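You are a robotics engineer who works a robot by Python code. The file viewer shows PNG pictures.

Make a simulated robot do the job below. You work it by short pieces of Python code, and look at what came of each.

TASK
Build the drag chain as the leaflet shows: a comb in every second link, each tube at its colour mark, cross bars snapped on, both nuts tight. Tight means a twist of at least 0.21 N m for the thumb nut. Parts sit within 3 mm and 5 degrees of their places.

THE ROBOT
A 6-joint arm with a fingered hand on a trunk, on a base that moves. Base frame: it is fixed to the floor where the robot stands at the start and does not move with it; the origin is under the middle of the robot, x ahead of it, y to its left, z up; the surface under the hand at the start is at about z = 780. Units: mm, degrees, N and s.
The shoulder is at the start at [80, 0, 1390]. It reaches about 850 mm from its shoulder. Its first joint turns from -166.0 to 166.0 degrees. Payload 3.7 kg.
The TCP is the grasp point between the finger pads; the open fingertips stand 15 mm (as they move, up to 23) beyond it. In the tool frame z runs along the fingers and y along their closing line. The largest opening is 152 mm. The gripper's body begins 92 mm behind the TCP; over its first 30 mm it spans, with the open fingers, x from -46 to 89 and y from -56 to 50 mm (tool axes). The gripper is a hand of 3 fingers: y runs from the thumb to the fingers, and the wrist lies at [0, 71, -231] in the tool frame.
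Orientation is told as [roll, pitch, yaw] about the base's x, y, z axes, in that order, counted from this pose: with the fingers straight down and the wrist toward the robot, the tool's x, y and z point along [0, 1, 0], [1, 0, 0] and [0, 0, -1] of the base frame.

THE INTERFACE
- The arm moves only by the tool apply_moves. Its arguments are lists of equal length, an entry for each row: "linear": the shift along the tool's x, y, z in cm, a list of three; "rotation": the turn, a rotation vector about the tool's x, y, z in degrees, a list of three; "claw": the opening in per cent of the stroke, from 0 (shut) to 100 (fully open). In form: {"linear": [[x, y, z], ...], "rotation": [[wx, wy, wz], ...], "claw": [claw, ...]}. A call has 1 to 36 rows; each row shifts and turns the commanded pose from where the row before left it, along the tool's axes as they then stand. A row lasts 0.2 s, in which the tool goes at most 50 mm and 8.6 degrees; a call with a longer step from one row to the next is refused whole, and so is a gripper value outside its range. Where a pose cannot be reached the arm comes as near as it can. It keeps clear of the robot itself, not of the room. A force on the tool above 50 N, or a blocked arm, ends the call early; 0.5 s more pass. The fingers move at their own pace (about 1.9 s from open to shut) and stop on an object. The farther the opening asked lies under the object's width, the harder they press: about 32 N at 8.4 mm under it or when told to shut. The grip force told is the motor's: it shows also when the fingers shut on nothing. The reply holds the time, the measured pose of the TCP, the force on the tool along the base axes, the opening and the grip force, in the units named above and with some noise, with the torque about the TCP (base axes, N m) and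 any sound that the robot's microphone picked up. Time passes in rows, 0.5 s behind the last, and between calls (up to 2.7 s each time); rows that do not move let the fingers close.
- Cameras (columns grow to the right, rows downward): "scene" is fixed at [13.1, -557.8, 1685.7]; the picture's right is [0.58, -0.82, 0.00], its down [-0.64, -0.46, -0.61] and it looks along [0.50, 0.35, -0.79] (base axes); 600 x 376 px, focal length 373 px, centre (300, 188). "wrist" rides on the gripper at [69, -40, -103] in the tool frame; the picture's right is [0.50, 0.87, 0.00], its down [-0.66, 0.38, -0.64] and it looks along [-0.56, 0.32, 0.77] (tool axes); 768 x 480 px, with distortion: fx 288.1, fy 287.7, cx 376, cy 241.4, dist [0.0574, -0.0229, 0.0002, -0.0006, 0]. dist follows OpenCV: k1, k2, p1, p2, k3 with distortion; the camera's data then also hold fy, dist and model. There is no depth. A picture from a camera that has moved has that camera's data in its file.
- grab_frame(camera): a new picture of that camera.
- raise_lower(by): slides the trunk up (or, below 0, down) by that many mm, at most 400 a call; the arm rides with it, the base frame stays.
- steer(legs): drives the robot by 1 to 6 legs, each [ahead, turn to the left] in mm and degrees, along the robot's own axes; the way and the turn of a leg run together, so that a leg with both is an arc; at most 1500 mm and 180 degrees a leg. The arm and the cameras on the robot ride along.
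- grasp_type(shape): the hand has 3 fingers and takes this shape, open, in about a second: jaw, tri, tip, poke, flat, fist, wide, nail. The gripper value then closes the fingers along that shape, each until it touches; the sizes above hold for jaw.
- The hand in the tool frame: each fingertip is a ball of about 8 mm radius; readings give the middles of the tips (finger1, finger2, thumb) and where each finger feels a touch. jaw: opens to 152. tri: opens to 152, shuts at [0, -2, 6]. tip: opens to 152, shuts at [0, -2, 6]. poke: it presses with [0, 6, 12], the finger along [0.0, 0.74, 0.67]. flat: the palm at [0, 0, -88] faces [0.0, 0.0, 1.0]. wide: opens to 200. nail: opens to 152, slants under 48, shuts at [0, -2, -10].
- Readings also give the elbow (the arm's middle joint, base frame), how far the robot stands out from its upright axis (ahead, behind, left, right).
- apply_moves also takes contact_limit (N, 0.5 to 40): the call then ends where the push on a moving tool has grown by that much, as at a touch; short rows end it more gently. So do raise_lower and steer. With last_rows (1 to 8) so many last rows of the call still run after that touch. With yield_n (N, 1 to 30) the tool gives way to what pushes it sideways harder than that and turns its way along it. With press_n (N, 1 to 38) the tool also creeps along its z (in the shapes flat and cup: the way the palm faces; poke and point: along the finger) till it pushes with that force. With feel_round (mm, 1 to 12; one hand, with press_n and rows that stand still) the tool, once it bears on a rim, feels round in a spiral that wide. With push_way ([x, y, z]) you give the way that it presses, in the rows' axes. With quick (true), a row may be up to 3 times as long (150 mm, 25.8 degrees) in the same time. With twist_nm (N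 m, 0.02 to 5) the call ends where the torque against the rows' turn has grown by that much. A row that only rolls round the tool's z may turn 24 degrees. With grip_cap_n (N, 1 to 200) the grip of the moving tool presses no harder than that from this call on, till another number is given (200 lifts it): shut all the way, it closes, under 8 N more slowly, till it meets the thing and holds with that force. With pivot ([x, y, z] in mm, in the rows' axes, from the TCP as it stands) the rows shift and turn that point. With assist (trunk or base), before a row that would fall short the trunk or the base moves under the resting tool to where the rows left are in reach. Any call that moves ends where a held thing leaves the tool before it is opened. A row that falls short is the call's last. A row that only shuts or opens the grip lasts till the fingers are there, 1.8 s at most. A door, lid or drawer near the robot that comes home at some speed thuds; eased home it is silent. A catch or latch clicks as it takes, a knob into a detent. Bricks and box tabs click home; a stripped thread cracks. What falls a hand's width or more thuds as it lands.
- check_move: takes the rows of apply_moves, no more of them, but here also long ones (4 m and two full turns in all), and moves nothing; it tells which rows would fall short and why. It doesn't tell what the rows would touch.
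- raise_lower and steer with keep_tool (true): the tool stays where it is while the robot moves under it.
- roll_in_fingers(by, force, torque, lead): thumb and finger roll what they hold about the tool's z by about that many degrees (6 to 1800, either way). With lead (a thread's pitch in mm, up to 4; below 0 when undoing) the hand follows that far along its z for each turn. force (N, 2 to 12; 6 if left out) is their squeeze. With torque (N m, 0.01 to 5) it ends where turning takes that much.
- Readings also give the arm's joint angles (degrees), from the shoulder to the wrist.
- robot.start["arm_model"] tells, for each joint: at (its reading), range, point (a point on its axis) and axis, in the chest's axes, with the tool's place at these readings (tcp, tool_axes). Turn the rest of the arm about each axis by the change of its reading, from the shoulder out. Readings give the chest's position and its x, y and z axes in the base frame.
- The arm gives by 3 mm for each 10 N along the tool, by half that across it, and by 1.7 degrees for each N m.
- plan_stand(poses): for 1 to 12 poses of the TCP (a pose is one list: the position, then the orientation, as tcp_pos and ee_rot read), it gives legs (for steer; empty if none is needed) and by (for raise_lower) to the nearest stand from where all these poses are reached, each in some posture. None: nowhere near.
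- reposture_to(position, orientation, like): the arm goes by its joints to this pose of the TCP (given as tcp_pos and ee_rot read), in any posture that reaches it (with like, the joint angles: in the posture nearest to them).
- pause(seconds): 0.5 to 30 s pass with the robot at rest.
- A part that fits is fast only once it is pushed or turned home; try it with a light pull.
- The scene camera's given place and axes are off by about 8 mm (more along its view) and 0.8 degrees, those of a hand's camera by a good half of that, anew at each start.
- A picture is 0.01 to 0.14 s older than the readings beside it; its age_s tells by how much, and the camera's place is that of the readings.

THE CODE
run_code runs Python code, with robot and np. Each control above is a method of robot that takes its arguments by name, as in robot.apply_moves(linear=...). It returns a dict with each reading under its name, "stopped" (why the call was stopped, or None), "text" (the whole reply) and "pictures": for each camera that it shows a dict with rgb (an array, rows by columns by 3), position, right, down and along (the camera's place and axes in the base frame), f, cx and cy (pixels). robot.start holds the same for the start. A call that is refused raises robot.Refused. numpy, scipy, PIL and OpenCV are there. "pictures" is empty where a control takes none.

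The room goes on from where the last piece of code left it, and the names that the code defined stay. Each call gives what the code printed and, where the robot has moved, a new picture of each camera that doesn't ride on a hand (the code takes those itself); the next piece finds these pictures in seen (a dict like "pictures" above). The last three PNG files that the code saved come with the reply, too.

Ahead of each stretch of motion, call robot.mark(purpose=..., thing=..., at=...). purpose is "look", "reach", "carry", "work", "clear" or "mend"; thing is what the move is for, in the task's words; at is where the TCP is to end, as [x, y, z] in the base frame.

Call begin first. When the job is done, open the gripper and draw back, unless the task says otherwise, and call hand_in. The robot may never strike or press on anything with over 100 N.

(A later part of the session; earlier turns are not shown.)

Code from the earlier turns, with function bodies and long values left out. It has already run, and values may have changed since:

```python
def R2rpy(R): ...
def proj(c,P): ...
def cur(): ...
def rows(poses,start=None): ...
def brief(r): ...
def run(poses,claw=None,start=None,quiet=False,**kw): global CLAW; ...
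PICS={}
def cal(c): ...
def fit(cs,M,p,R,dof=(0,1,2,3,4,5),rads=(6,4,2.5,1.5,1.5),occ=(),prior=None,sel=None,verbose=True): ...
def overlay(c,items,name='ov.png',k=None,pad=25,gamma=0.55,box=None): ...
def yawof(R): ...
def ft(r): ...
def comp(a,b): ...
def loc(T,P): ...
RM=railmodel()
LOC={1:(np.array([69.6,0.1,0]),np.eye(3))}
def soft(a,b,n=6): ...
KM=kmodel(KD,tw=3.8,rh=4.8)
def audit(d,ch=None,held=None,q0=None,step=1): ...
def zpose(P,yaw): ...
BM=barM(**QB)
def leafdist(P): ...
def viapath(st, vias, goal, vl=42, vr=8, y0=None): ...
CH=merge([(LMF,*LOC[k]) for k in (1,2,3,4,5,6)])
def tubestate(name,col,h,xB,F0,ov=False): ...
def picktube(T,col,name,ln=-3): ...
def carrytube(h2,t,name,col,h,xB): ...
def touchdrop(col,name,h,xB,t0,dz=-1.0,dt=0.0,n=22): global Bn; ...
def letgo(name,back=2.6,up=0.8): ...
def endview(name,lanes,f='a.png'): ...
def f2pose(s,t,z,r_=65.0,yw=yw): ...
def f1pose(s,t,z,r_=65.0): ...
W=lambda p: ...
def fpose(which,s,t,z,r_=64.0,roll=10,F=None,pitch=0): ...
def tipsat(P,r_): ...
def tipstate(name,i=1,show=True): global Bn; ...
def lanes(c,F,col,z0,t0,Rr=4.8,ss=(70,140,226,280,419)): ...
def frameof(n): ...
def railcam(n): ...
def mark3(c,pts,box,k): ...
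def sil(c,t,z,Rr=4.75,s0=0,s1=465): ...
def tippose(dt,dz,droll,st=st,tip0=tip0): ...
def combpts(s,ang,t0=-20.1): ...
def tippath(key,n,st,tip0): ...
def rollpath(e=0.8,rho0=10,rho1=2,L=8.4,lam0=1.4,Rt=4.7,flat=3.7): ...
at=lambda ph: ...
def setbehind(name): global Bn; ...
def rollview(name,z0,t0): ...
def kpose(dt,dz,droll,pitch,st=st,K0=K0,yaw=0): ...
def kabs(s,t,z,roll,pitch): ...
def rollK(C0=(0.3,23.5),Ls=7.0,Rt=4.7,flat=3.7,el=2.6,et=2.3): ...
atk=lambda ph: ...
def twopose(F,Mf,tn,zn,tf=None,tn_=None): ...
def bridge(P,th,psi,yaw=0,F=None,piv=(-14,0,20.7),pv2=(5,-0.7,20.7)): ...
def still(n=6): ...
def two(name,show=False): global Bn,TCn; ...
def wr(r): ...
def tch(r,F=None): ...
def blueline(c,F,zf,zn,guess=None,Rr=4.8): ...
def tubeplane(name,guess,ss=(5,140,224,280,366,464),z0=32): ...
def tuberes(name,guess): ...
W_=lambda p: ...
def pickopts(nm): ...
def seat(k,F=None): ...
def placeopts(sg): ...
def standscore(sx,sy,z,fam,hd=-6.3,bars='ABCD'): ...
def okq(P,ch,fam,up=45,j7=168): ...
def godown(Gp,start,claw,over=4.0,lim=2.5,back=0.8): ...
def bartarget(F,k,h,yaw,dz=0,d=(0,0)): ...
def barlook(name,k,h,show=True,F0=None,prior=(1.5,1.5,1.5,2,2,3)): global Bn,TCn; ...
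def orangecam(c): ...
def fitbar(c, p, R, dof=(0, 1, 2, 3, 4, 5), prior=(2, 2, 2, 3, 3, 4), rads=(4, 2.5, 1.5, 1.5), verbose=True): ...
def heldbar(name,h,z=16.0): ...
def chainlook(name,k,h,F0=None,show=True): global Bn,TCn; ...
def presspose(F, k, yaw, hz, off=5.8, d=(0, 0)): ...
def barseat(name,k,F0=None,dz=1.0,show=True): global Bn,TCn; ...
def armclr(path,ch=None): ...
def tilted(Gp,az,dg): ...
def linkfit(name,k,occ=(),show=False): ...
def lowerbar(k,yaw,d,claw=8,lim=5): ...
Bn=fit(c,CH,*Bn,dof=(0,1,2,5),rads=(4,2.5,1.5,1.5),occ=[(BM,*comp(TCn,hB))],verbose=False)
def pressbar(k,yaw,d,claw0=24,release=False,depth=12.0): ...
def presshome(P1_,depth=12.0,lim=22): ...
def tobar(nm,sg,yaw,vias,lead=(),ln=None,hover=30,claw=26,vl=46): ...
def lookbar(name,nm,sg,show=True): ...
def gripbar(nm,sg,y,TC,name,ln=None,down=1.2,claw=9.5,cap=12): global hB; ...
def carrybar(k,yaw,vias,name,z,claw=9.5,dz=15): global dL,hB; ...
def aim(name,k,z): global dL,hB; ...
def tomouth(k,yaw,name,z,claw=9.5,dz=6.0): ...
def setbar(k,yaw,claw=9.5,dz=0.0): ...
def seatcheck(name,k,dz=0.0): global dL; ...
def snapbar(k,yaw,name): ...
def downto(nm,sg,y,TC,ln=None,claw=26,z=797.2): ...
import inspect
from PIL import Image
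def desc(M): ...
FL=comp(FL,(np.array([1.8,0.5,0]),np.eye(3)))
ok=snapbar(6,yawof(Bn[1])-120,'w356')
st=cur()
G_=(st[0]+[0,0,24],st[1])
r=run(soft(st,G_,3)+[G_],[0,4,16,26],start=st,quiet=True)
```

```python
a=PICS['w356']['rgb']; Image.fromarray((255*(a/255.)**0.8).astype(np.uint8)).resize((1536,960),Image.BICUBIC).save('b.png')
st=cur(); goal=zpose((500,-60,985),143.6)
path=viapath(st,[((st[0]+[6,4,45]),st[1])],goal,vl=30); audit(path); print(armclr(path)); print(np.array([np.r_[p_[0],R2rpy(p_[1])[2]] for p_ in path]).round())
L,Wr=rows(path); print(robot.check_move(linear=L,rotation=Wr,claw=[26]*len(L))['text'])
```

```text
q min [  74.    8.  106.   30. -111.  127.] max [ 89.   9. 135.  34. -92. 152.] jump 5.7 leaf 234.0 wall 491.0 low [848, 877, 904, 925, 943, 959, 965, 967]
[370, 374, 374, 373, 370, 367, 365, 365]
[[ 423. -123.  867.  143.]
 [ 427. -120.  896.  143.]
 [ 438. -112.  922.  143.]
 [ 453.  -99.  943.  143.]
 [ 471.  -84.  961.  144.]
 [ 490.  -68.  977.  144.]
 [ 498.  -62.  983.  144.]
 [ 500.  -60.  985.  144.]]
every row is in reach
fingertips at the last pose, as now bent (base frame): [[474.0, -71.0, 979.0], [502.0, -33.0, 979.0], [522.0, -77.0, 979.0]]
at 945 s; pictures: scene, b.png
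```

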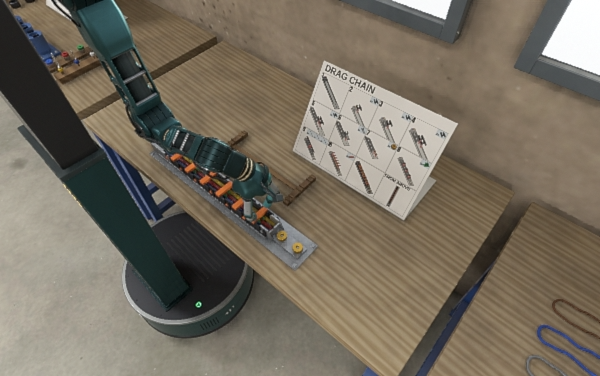

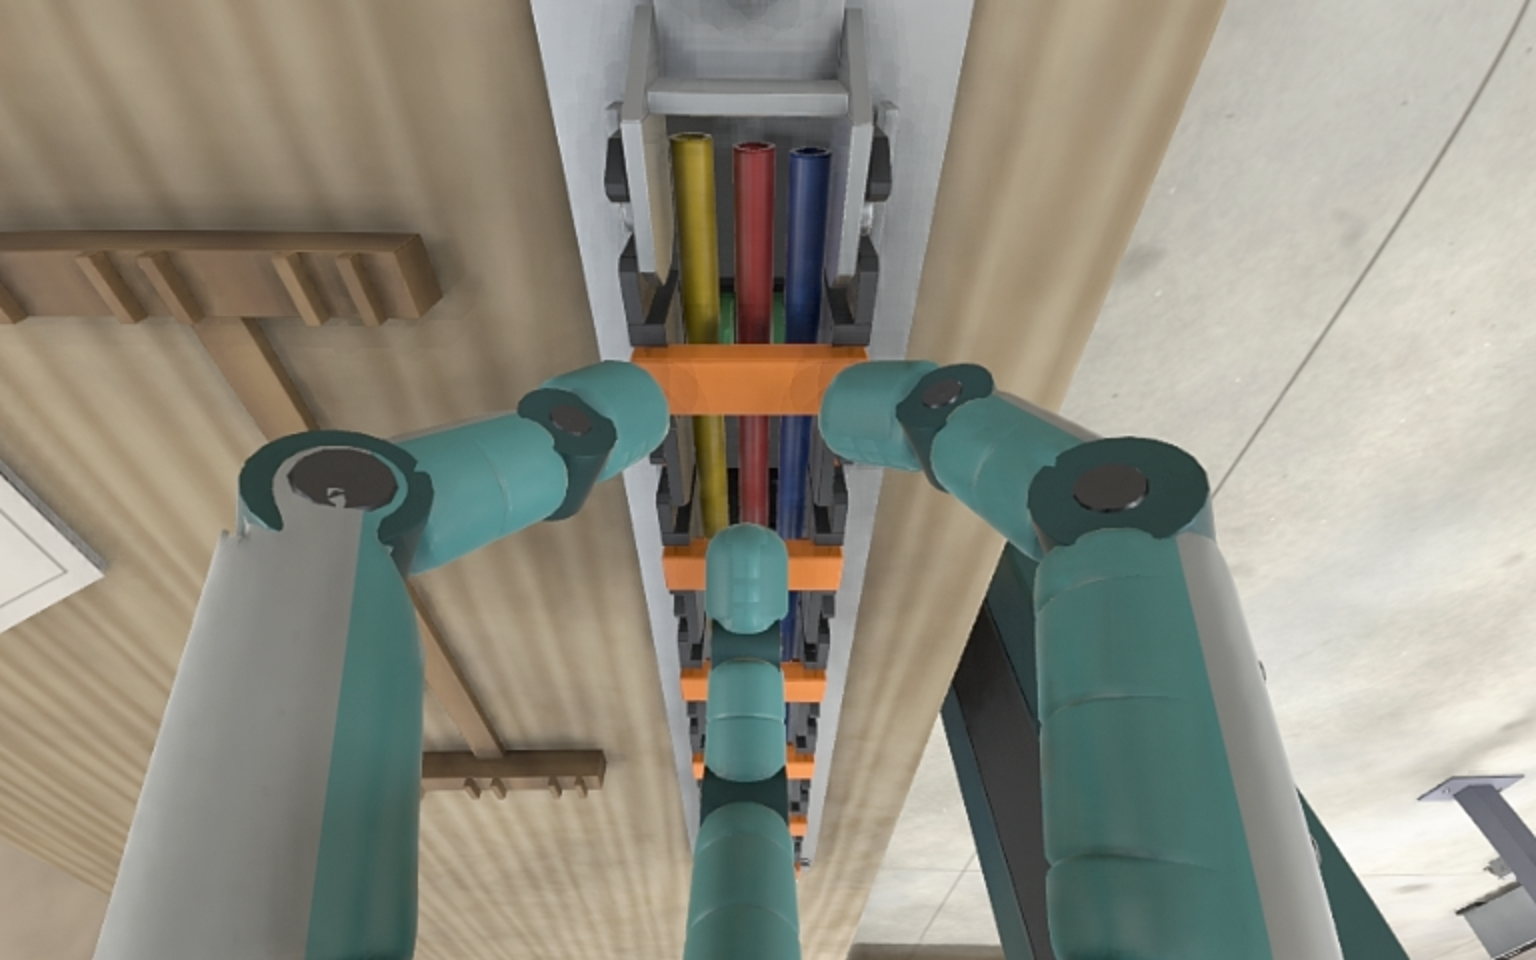

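```python
for n_ in ['AM','TM','RM','SM']:
    M=globals()[n_]; print(n_)
    try:
        for s_ in M.solids:
            v=np.array(s_); print('  ',v.min(0).round(1),v.max(0).round(1),len(v))
    except Exception as e: print(M if len(str(M))<300 else type(M))
print({k:v[0].round(1) for k,v in LOC.items()})
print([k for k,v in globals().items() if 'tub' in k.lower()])
c=cal('w356'); 
overlay(c,[(KM,*comp(Bn,(LOC[6][0]+[69.8,0,0],np.eye(3))))],'a.png',k=9,box=(300,20,455,130))
```

```text
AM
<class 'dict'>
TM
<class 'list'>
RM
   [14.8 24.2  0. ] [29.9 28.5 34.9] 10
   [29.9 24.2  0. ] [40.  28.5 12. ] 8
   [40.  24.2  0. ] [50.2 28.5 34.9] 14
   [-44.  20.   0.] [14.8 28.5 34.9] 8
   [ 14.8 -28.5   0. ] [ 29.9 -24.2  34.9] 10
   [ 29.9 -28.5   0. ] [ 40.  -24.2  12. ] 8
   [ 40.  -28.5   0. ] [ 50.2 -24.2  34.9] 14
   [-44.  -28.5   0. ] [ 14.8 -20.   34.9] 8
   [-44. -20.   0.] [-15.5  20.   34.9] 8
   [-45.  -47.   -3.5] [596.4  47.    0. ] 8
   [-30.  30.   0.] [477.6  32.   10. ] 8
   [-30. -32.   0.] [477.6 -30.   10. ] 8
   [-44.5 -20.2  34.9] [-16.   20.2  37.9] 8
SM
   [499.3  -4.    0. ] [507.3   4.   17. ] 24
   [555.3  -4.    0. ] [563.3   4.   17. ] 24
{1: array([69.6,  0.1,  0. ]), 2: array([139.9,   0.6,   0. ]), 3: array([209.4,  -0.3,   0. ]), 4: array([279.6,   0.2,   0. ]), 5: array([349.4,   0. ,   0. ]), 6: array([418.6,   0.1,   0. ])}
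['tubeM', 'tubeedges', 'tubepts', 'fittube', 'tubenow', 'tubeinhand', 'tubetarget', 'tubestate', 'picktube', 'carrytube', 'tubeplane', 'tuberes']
at 945 s; pictures: a.png
```

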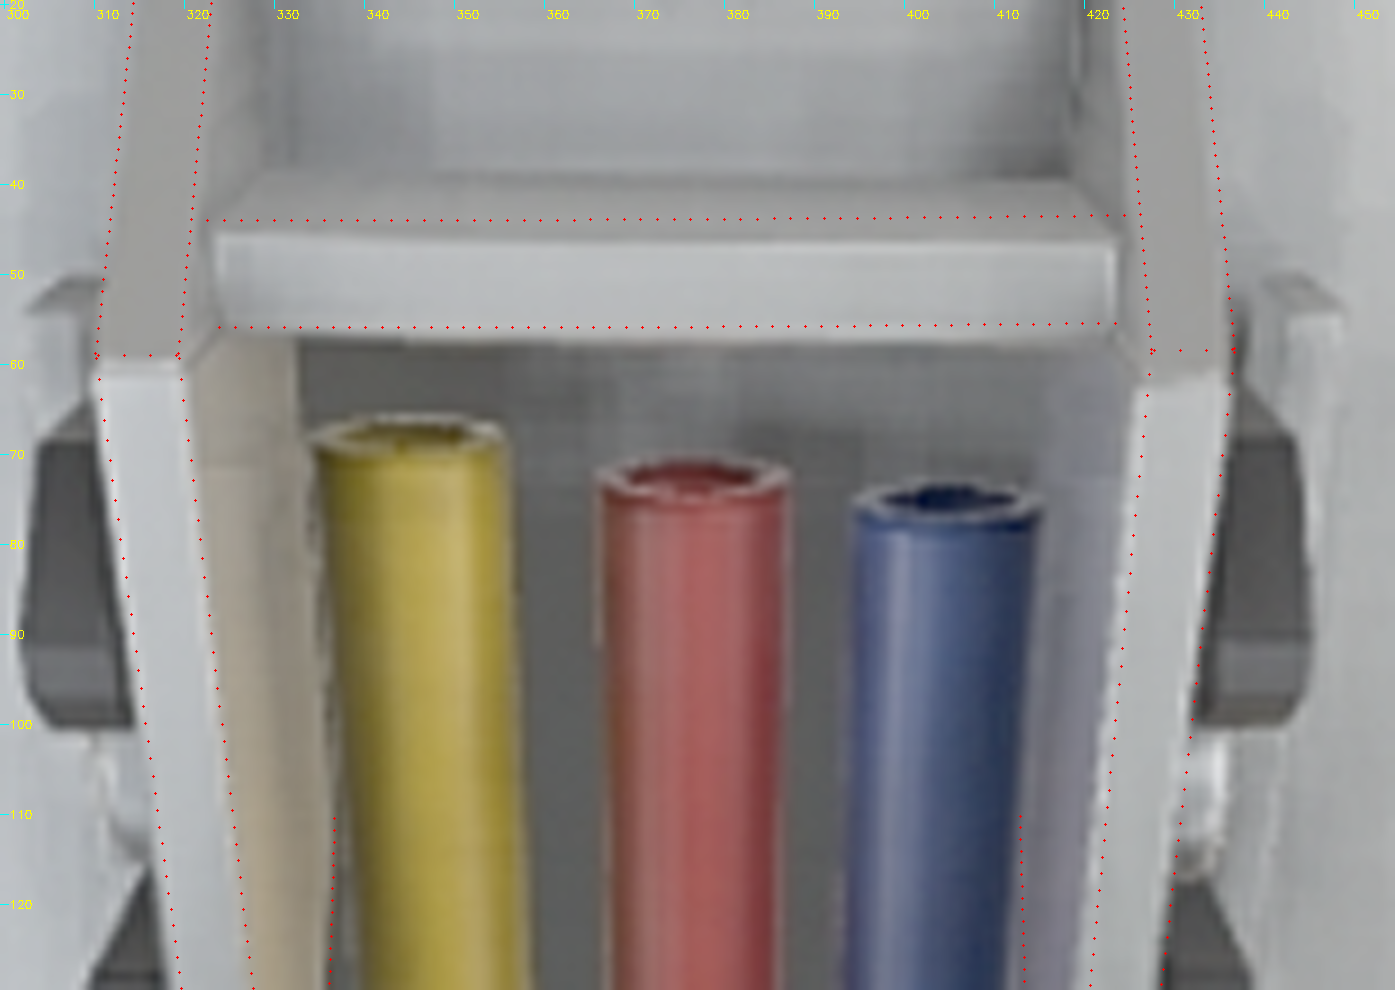

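```python
c=cal('w356')
from scipy.optimize import least_squares
for nm,uv in (('yellow',(345.3,68.2)),('red',(376.6,73.2)),('blue',(405,75.8))):
    for z_ in (11.2,):
        s=least_squares(lambda x:proj(c,Bn[0]+Bn[1]@[x[0],x[1],z_])-uv,[470,0]); print(nm,s.x.round(1))
print(TL if 'TL' in globals() else None)
```

```text
yellow [466.8  13. ]
red [464.8  -1. ]
blue [463.7 -13.9]
None
at 945 s; pictures: none, as the robot has not moved
```

```python
ims=[]
for nm in [n for n in PICS if n[1:].isdigit() and n[0]=='w' and int(n[1:])>=270]:
    c=cal(nm); P=FL[0]+FL[1]@[-15,0,15]; d=P-c['position']
    if d@c['along']>0:
        u=proj(c,P)
        if 10<u[0]<758 and 10<u[1]<470 and np.linalg.norm(d)<330: print(nm,u.round(),round(np.linalg.norm(d)),loc(FL,c['position']).round())
```

```text
w291 [349. 136.] 160 [[-28. -13. 174.]]
w292 [344. 143.] 146 [[-30.  -9. 160.]]
w293 [403. 143.] 161 [[-32.  54. 166.]]
w294 [403. 143.] 161 [[-32.  54. 166.]]
w308 [228.  42.] 147 [[ -1.  56. 150.]]
w309 [213.  59.] 141 [[ -2.  61. 142.]]
w310 [209.  59.] 138 [[ -0.  60. 138.]]
w317 [102. 114.] 249 [[146.  55. 197.]]
w318 [ 39. 156.] 211 [[140.  59. 145.]]
w319 [ 28. 157.] 208 [[139.  57. 143.]]
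w320 [ 28. 156.] 208 [[139.  57. 143.]]
w321 [176. 290.] 253 [[187.  67. 151.]]
w322 [195. 271.] 260 [[182.  67. 171.]]
w328 [281. 387.] 326 [[280.  56. 142.]]
w329 [276. 392.] 324 [[280.  58. 137.]]
w350 [383. 437.] 319 [[-120.  288.  107.]]
w351 [384. 437.] 320 [[-118.  289.  107.]]
w352 [385. 402.] 329 [[-120.  288.  134.]]
at 945 s; pictures: none, as the robot has not moved
```

```python
for nm,fn in (('w292','a.png'),('w294','b.png'),('w310','c.png')):
    c=cal(nm); F_=fit(c,CH,FL[0]+[0,0,-.3],FL[1],dof=(0,1,2,5),rads=(8,6,4,2.5,1.5,1.5),verbose=True)
    u=proj(c,F_[0]+F_[1]@[-12,0,20]).round().astype(int)
    overlay(c,[(RM,*F_)],fn,k=7,box=(max(u[0]-85,0),max(u[1]-65,0),u[0]+85,u[1]+75))
```

```text
fit n [1100] of [1256] rms 0.34 p [467.26 285.52 782.79] rpy [  0.     0.   -96.49] sd [0.15 0.09 0.16 0.05]
fit n [1271] of [1453] rms 0.31 p [466.38 286.39 782.93] rpy [  0.     0.   -96.38] sd [0.16 0.11 0.17 0.04]
fit n [2000] of [2338] rms 0.32 p [465.98 285.96 783.32] rpy [  0.     0.   -96.34] sd [0.12 0.09 0.1  0.02]
at 945 s; pictures: a.png, b.png, c.png
```

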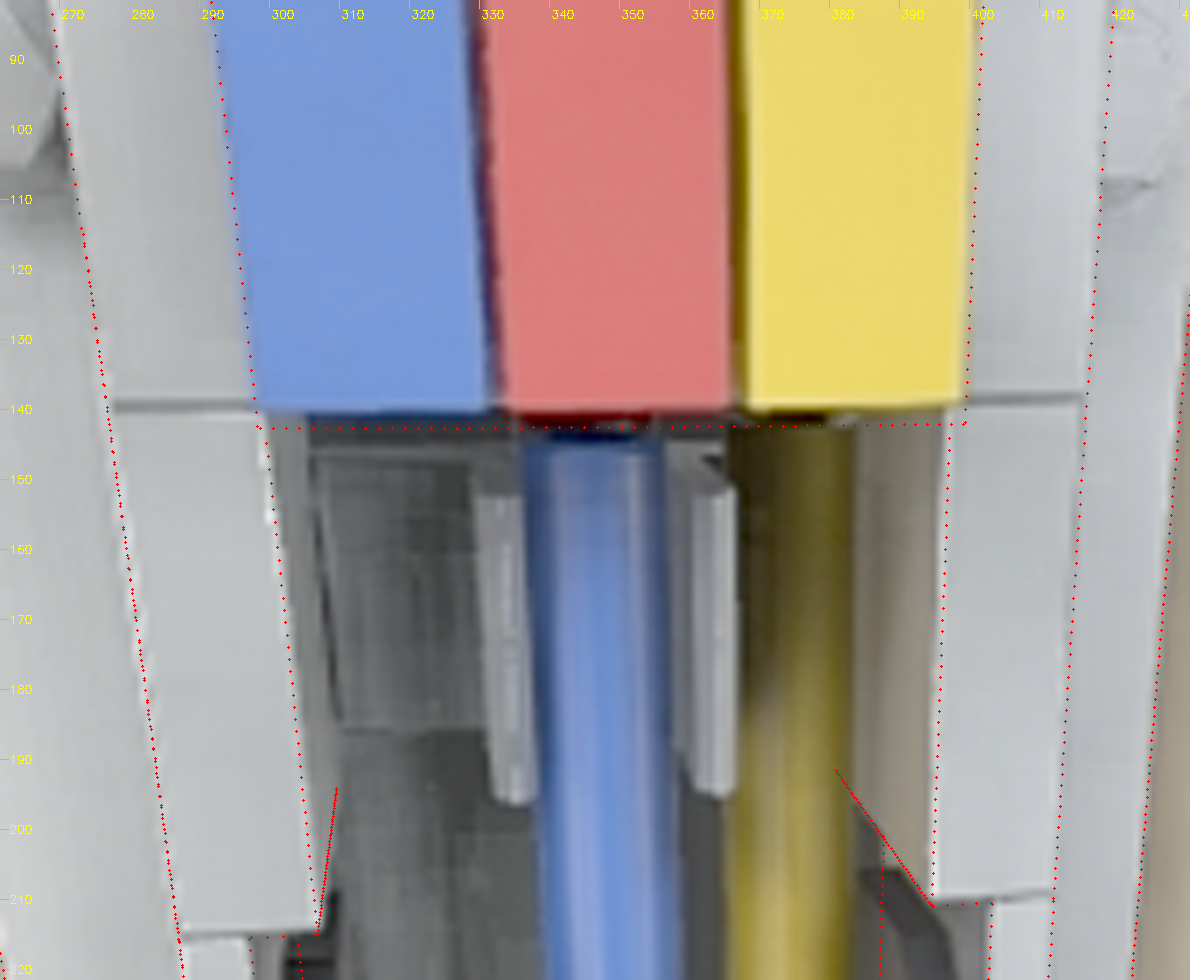

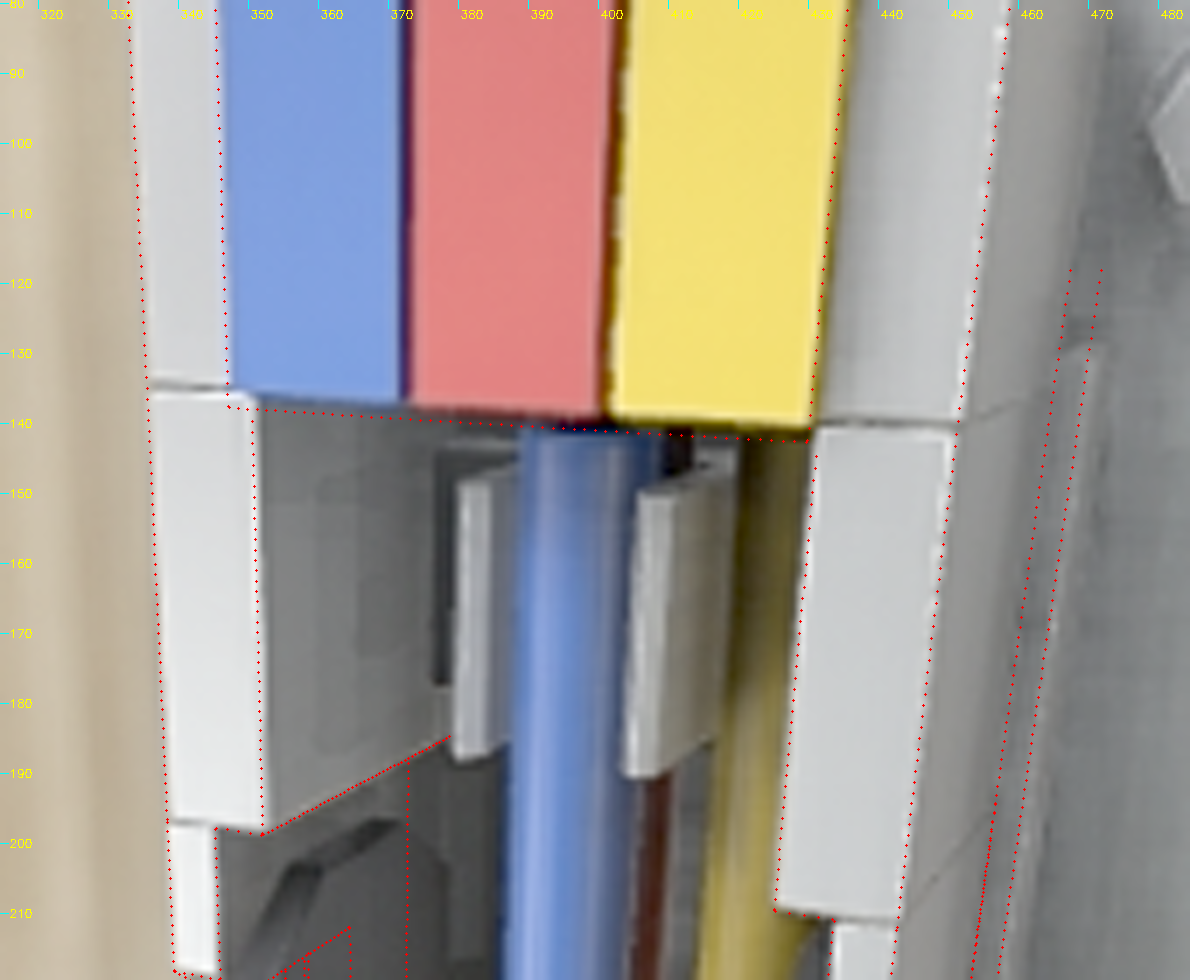

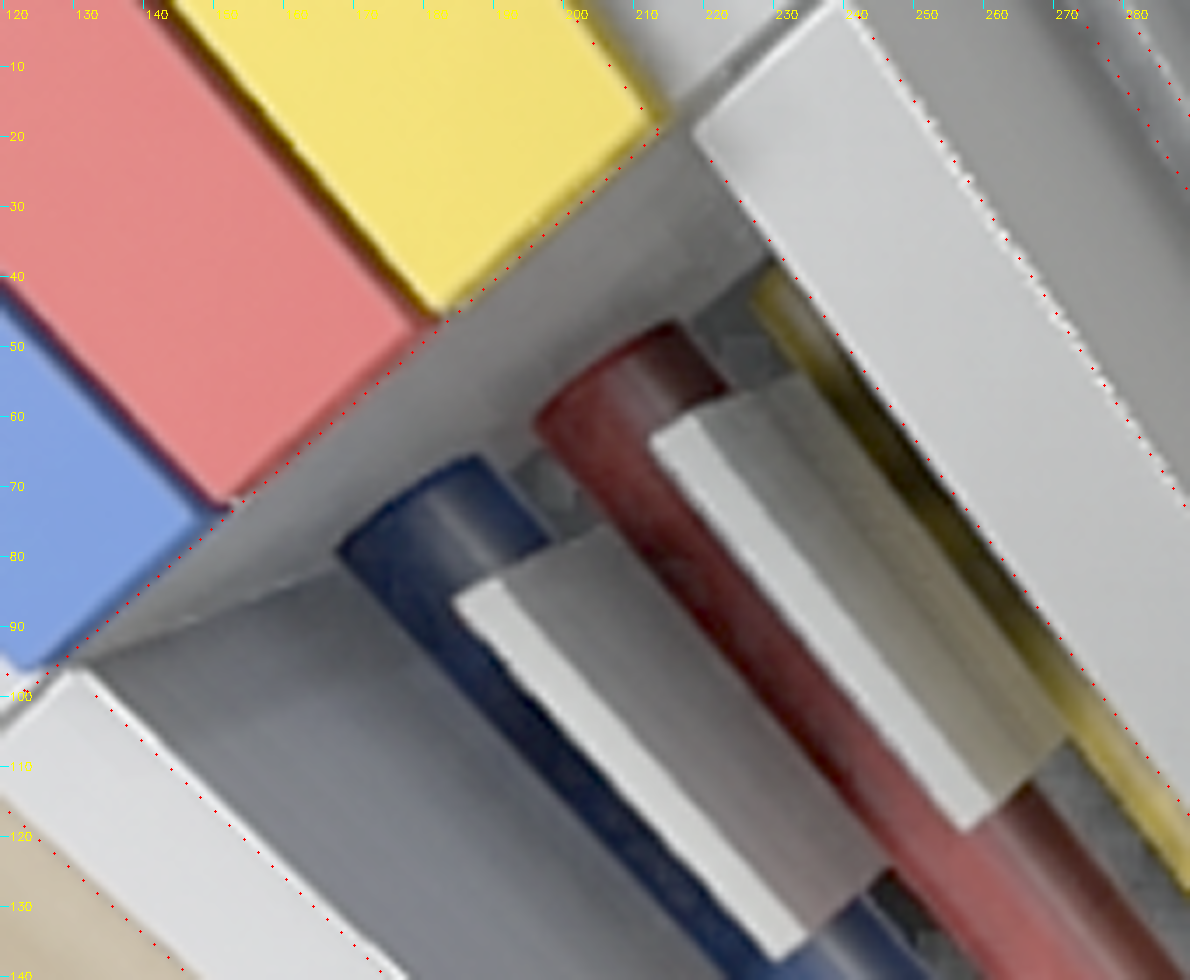

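```python
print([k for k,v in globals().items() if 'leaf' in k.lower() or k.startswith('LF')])
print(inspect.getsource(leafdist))
import os; print([f for f in os.listdir('.') if not (f[0]=='w' and f[1:4].rstrip('.p').isdigit())][:100])
Pc=np.array([760,-230,900.])
for nm,c in PICS.items():
    if 'position' not in c: continue
    d=Pc-np.array(c['position']); 
    if d@np.array(c['along'])/np.linalg.norm(d)>0.55 and np.linalg.norm(d)<480: print(nm,round(np.linalg.norm(d)),np.array(c['position']).round(),np.array(c['along']).round(2))
```

```text
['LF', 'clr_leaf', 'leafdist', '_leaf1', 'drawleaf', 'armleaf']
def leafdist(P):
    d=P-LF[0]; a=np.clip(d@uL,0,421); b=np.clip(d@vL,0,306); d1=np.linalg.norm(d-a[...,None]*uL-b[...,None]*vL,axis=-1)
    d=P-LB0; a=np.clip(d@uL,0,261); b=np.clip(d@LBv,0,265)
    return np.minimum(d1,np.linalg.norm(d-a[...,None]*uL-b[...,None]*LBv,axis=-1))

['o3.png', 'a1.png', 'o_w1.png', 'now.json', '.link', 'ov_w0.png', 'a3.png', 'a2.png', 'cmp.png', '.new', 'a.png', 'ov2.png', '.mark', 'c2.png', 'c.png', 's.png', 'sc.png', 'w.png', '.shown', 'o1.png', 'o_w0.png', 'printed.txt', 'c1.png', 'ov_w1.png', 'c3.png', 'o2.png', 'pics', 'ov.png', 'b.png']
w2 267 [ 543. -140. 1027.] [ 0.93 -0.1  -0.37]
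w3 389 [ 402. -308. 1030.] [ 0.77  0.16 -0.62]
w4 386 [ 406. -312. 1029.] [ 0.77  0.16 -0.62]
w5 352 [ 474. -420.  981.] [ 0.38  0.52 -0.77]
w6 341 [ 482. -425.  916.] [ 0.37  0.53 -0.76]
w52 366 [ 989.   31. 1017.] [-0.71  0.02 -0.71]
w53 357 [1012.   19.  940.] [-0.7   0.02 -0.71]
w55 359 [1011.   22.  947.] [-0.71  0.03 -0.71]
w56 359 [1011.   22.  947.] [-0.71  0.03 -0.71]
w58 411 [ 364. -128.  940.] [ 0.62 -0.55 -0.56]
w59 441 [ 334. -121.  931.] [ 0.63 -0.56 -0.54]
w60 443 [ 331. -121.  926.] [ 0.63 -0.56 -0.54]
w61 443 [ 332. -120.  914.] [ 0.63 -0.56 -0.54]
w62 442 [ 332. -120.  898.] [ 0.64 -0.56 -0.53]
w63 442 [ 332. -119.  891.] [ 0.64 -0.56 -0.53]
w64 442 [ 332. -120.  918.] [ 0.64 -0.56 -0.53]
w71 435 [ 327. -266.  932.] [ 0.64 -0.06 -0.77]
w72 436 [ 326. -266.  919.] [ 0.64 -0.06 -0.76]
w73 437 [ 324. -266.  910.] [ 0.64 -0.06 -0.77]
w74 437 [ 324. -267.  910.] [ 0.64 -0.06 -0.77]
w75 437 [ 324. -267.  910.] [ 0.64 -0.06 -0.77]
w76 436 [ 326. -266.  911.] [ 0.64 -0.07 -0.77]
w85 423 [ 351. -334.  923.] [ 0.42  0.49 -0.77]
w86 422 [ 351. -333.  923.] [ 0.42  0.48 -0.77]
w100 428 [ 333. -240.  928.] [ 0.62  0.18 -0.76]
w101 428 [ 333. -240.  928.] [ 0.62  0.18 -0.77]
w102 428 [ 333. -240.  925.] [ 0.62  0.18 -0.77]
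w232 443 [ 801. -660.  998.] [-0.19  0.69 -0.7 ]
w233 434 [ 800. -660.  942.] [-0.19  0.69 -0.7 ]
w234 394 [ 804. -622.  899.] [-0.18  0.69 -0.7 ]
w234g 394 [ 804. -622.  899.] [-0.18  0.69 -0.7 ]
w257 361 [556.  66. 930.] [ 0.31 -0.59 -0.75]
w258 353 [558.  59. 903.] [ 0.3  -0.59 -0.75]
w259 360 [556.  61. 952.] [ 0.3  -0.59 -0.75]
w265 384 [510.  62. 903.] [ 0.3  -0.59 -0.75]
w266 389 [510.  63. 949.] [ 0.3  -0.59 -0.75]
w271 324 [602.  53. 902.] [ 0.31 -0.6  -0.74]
at 945 s; pictures: none, as the robot has not moved
```

```python
a=PICS['w2']['rgb']; print(a.shape)
Image.fromarray(a).resize((1536,960),Image.BICUBIC).save('a.png')
```

```text
(480, 768, 3)
at 945 s; pictures: a.png
```

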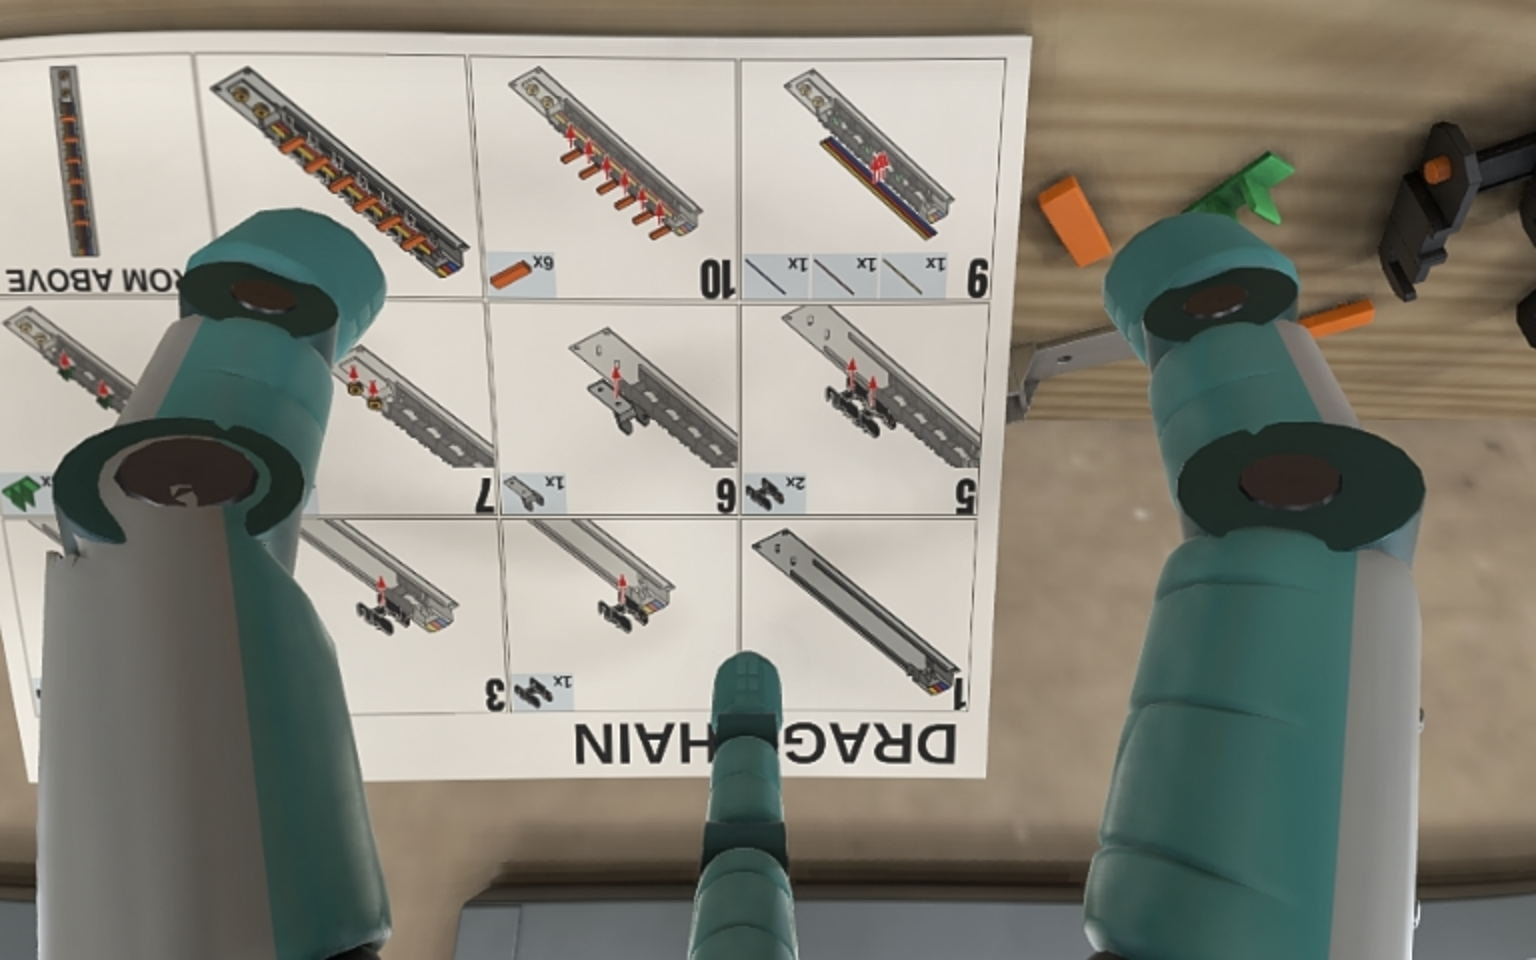

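```python
FF={}
for nm in ('w292','w294','w308','w309','w310'):
    c=cal(nm); FF[nm]=fit(c,CH,FL[0]+[0,0,-.3],FL[1],dof=(0,1,2,3,4,5),rads=(8,6,4,2.5,1.5,1.5),verbose=True,prior=(9,9,9,1,1,1))
def bp(nm,uv,z):
    c=cal(nm); F_=FF[nm]; s=least_squares(lambda x:proj(c,F_[0]+F_[1]@[x[0],x[1],z])-uv,[0,0] if nm<'w330' else [460,0]); return s.x.round(1)
for lab,uv,zs in (('wall foot 1',(193,66.3),(0,3,5)),('wall foot 2',(223,41.5),(0,3,5)),('wall top',(135,90),(34.9,)),('wall top2',(214,18),(34.9,37.9)),('mark corner',(180,45.5),(37.9,))):
    print(lab,[bp('w310',uv,z) for z in zs])
def drawtubes(nm,ends,fn,box,k=10,R=4.8,extra=()):
    c=cal(nm); F_=FF[nm]; im=Image.fromarray((255*(c['rgb'][box[1]:box[3],box[0]:box[2]]/255.)**0.6).astype(np.uint8)).resize(((box[2]-box[0])*k,(box[3]-box[1])*k),Image.BICUBIC)
    from PIL import ImageDraw; d=ImageDraw.Draw(im); th=np.linspace(0,2*np.pi,40,endpoint=False)
    for s,t,z,sg in ends:
        P=np.vstack([np.c_[s+0*th,t+R*np.cos(th),z+R*np.sin(th)]]); uv=(proj(c,P@F_[1].T+F_[0])-box[:2]+0.5)*k
        for u in uv: d.ellipse([u[0]-1.5,u[1]-1.5,u[0]+1.5,u[1]+1.5],fill=(0,255,0))
    for A,B in extra:
        P=np.linspace(A,B,30); uv=(proj(c,P@F_[1].T+F_[0])-box[:2]+0.5)*k
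        for u in uv: d.ellipse([u[0]-1.5,u[1]-1.5,u[0]+1.5,u[1]+1.5],fill=(255,0,255))
    im.save(fn)
W=lambda s:[([s,-20,0],[s,20,0]),([s,-20,0],[s,-20,34.9]),([s,-20,34.9],[s,20,34.9])]
drawtubes('w310',[(-15,-13.5,11.2,1),(-15,0,11.2,1),(-13,13.5,11.2,1)],'a.png',(120,10,250,110),extra=W(-15.5))
drawtubes('w308',[(-15,-13.5,11.2,1),(-15,0,11.2,1),(-13,13.5,11.2,1)],'b.png',(140,0,270,100),extra=W(-15.5))
```

```text
fit n [1078] of [1251] rms 0.32 p [467.53 285.43 782.64] rpy [ -0.49  -0.05 -97.  ] sd [0.18 0.12 0.31 0.21 0.08 0.05]
fit n [1279] of [1456] rms 0.31 p [466.33 286.37 782.88] rpy [ -0.07  -0.02 -96.38] sd [0.18 0.16 0.31 0.16 0.08 0.05]
fit n [2139] of [2456] rms 0.3 p [466.77 285.22 782.97] rpy [ -0.22   0.15 -96.41] sd [0.12 0.13 0.22 0.14 0.04 0.02]
fit n [2108] of [2417] rms 0.32 p [467.32 286.41 782.69] rpy [  0.21  -0.07 -96.54] sd [0.12 0.14 0.2  0.15 0.04 0.02]
fit n [2004] of [2327] rms 0.32 p [466.15 285.95 783.1 ] rpy [  0.41  -0.1  -96.31] sd [0.15 0.15 0.22 0.15 0.04 0.03]
wall foot 1 [array([-16.5, -14.9]), array([-16.1, -13.2]), array([-15.9, -12.1])]
wall foot 2 [array([-16.4,   2.3]), array([-16. ,   3.6]), array([-15.7,   4.4])]
wall top [array([-16.4, -16.9])]
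wall top2 [array([-16.6,  19.4]), array([-16.1,  20.6])]
mark corner [array([-16.6,   7.3])]
at 945 s; pictures: a.png, b.png
```

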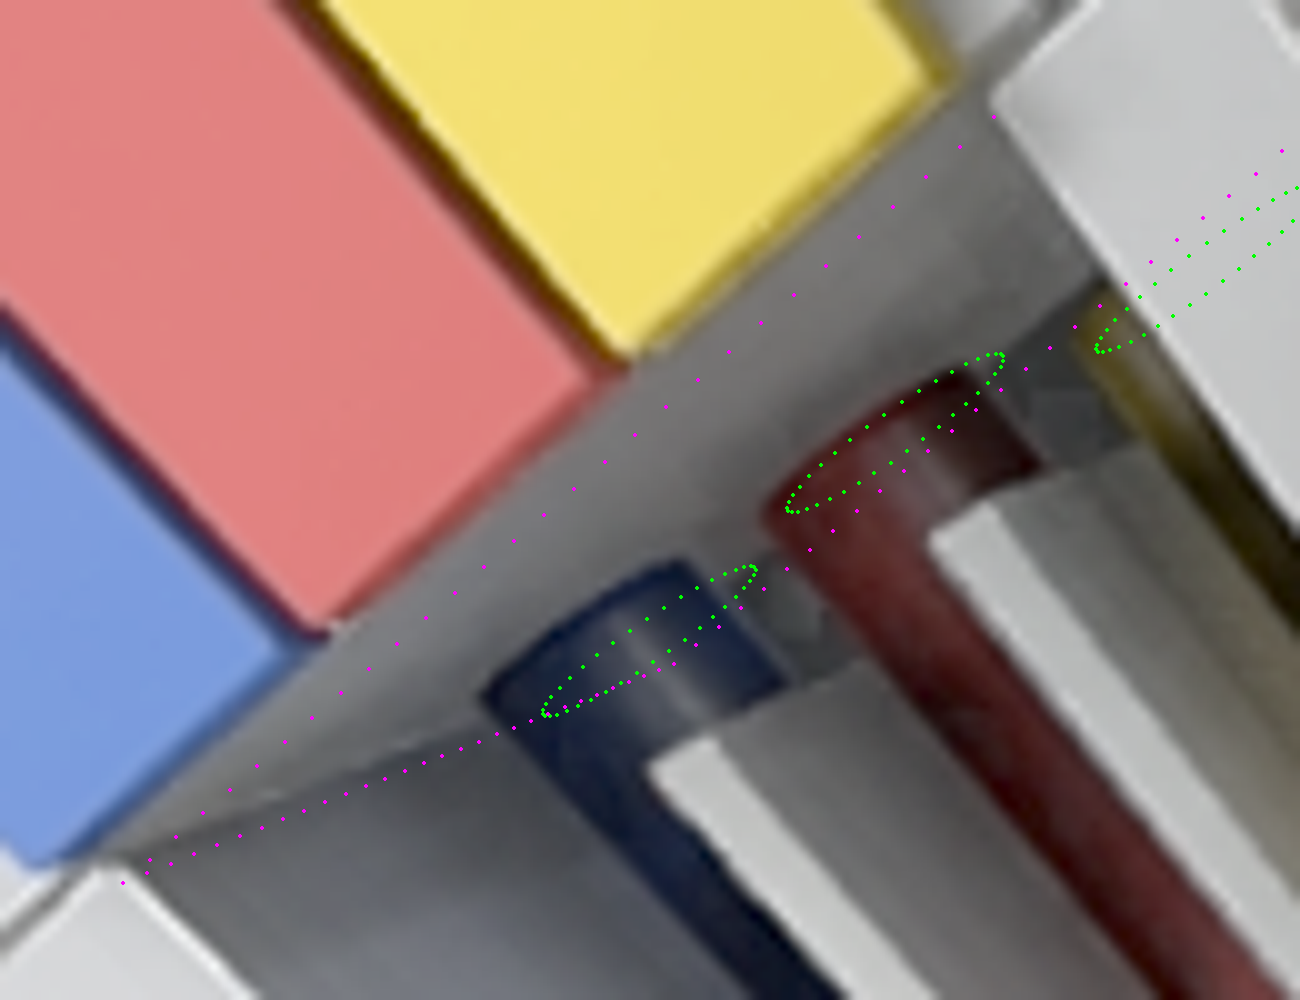

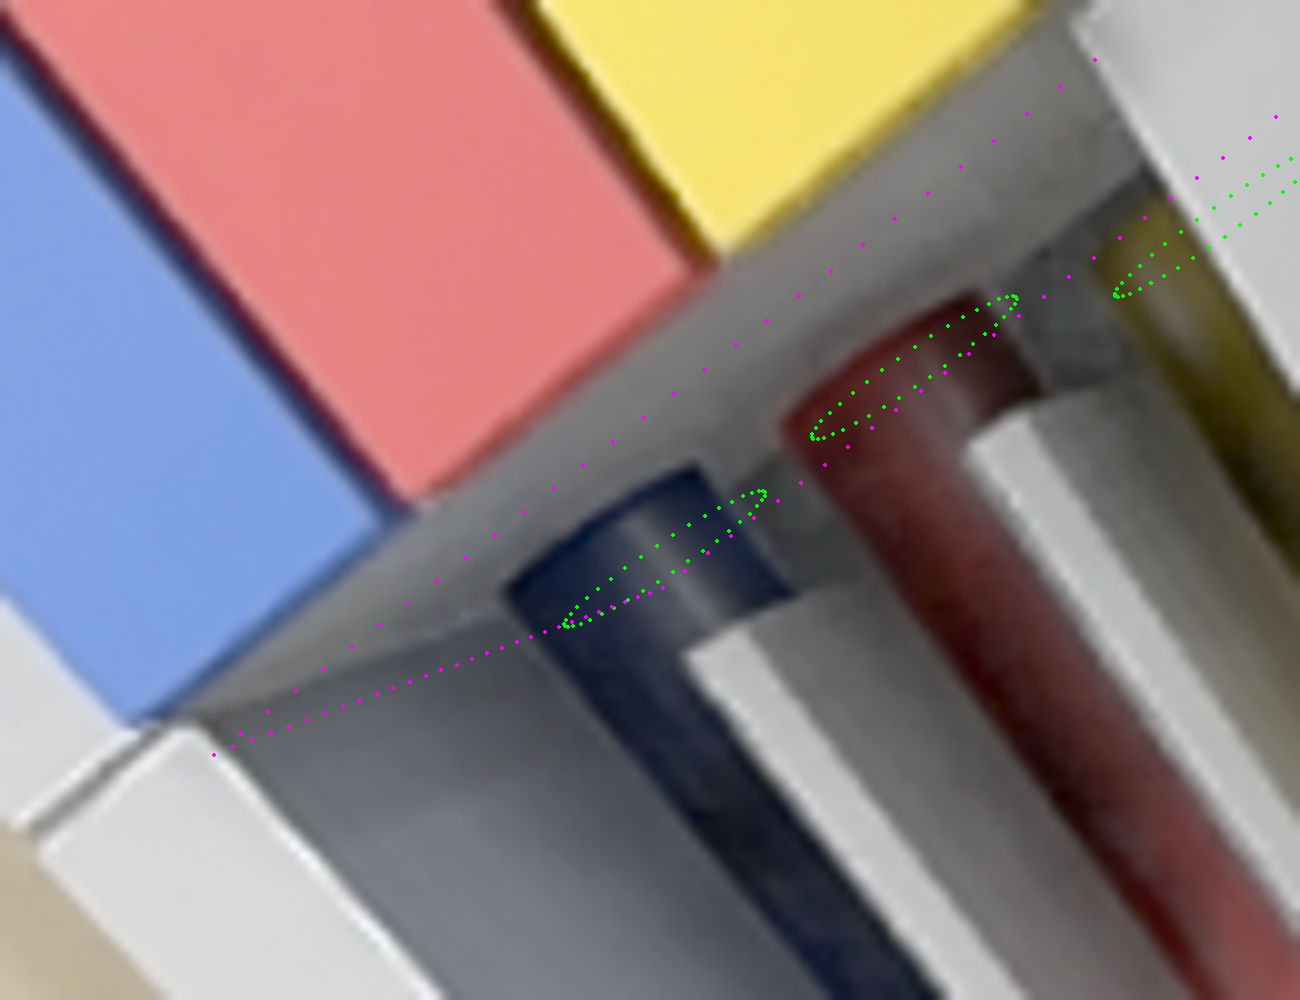

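```python
for nm in [n for n in PICS if n[1:].isdigit() and n[0]=='w' and int(n[1:])>=255]:
    c=cal(nm); P=FL[0]+FL[1]@[468,0,12]; d=P-c['position']
    if d@c['along']>0:
        u=proj(c,P)
        if 10<u[0]<758 and 5<u[1]<470 and np.linalg.norm(d)<330: print(nm,u.round(),round(np.linalg.norm(d)),loc(FL,c['position']).round())
for nm in ('w344','w353','w355','w356'):
    c=cal(nm); FF[nm]=fit(c,CH,FL[0]+[0,0,-.3],FL[1],dof=(0,1,2,5),rads=(8,6,4,2.5,1.5,1.5),verbose=True,occ=[(BM,*seat(k,FL)) for k in range(1,7)])
Wb=lambda s:[([s,-20,5.2],[s,20,5.2]),([s,20,5.2],[s,20,26.8]),([s,-20,26.8],[s,20,26.8]),([s,-20,0],[s,20,0])]
E=[(463.7,-13.9,11.2,1),(464.8,-1,11.2,1),(466.8,13,11.2,1)]
for nm,fn in (('w344','a.png'),('w353','b.png'),('w355','c.png')):
    u=proj(cal(nm),FF[nm][0]+FF[nm][1]@[468,0,12]).round().astype(int); print(u)
    drawtubes(nm,E,fn,(max(u[0]-65,0),max(u[1]-45,0),u[0]+55,u[1]+45),extra=Wb(473.0))
```

```text
w257 [ 11. 313.] 313 [[206. 114. 139.]]
w259 [ 42. 284.] 319 [[211. 116. 161.]]
w265 [ 76. 362.] 280 [[216.  69. 113.]]
w266 [121. 306.] 300 [[215.  68. 158.]]
w295 [461. 345.] 277 [[247.  90. 153.]]
w296 [462. 359.] 271 [[247.  91. 139.]]
w297 [461. 377.] 267 [[246.  93. 127.]]
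w298 [455. 341.] 280 [[238.  92. 143.]]
w299 [468. 325.] 279 [[239.  84. 148.]]
w300 [475. 341.] 273 [[243.  84. 143.]]
w301 [480. 333.] 271 [[243.  85. 138.]]
w302 [474. 330.] 275 [[236.  83. 135.]]
w303 [478. 329.] 273 [[238.  85. 133.]]
w353 [283. 127.] 151 [[487. -61. 149.]]
w354 [280. 140.] 148 [[489. -64. 145.]]
w355 [273. 138.] 145 [[487. -62. 141.]]
w356 [377.  62.] 151 [[491.  -0. 162.]]
fit n [1741] of [1970] rms 0.33 p [467.37 285.19 782.35] rpy [  0.     0.   -96.25] sd [0.05 0.12 0.09 0.02]
fit n [1681] of [1869] rms 0.32 p [466.4  284.28 783.06] rpy [  0.    0.  -96.3] sd [0.1  0.14 0.1  0.02]
fit n [1898] of [2029] rms 0.34 p [466.51 284.1  782.4 ] rpy [  0.     0.   -96.35] sd [0.1  0.13 0.1  0.02]
fit n [1283] of [1510] rms 0.31 p [465.21 285.4  782.4 ] rpy [  0.     0.   -96.12] sd [0.08 0.21 0.13 0.03]
[138 -56]
Traceback (most recent call last):
  File "code479", line 12, in <module>
    drawtubes(nm,E,fn,(max(u[0]-65,0),max(u[1]-45,0),u[0]+55,u[1]+45),extra=Wb(473.0))
    ~~~~~~~~~^^^^^^^^^^^^^^^^^^^^^^^^^^^^^^^^^^^^^^^^^^^^^^^^^^^^^^^^^^^^^^^^^^^^^^^^^
  File "code478", line 9, in drawtubes
    c=cal(nm); F_=FF[nm]; im=Image.fromarray((255*(c['rgb'][box[1]:box[3],box[0]:box[2]]/255.)**0.6).astype(np.uint8)).resize(((box[2]-box[0])*k,(box[3]-box[1])*k),Image.BICUBIC)
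                             ~~~~~~~~~~~~~~~~~~~~~~~~~~~~~~~~~~~~~~~~~~~~~~~~~~~~~~~~~~~~~~~~~~~~~~~~~~~~~~~~~~~~~~~~~~~~~~~~^^^^^^^^^^^^^^^^^^^^^^^^^^^^^^^^^^^^^^^^^^^^^^^^^^^^^
ValueError: height and width must be > 0
at 945 s; pictures: none, as the robot has not moved
```

```python
for nm,fn in (('w353','a.png'),('w356','b.png')):
    u=proj(cal(nm),FF[nm][0]+FF[nm][1]@[468,0,12]).round().astype(int); print(u)
    drawtubes(nm,E,fn,(max(u[0]-65,0),max(u[1]-45,0),u[0]+55,u[1]+45),extra=Wb(473.0))
nm='w297'; c=cal(nm); u=proj(c,FL[0]+FL[1]@[468,0,12]).round().astype(int)
Image.fromarray((255*(c['rgb'][u[1]-40:u[1]+40,u[0]-50:u[0]+50]/255.)**0.7).astype(np.uint8)).resize((1000,800),Image.BICUBIC).save('c.png')
```

```text
[281 128]
[374  65]
at 945 s; pictures: a.png, b.png, c.png
```

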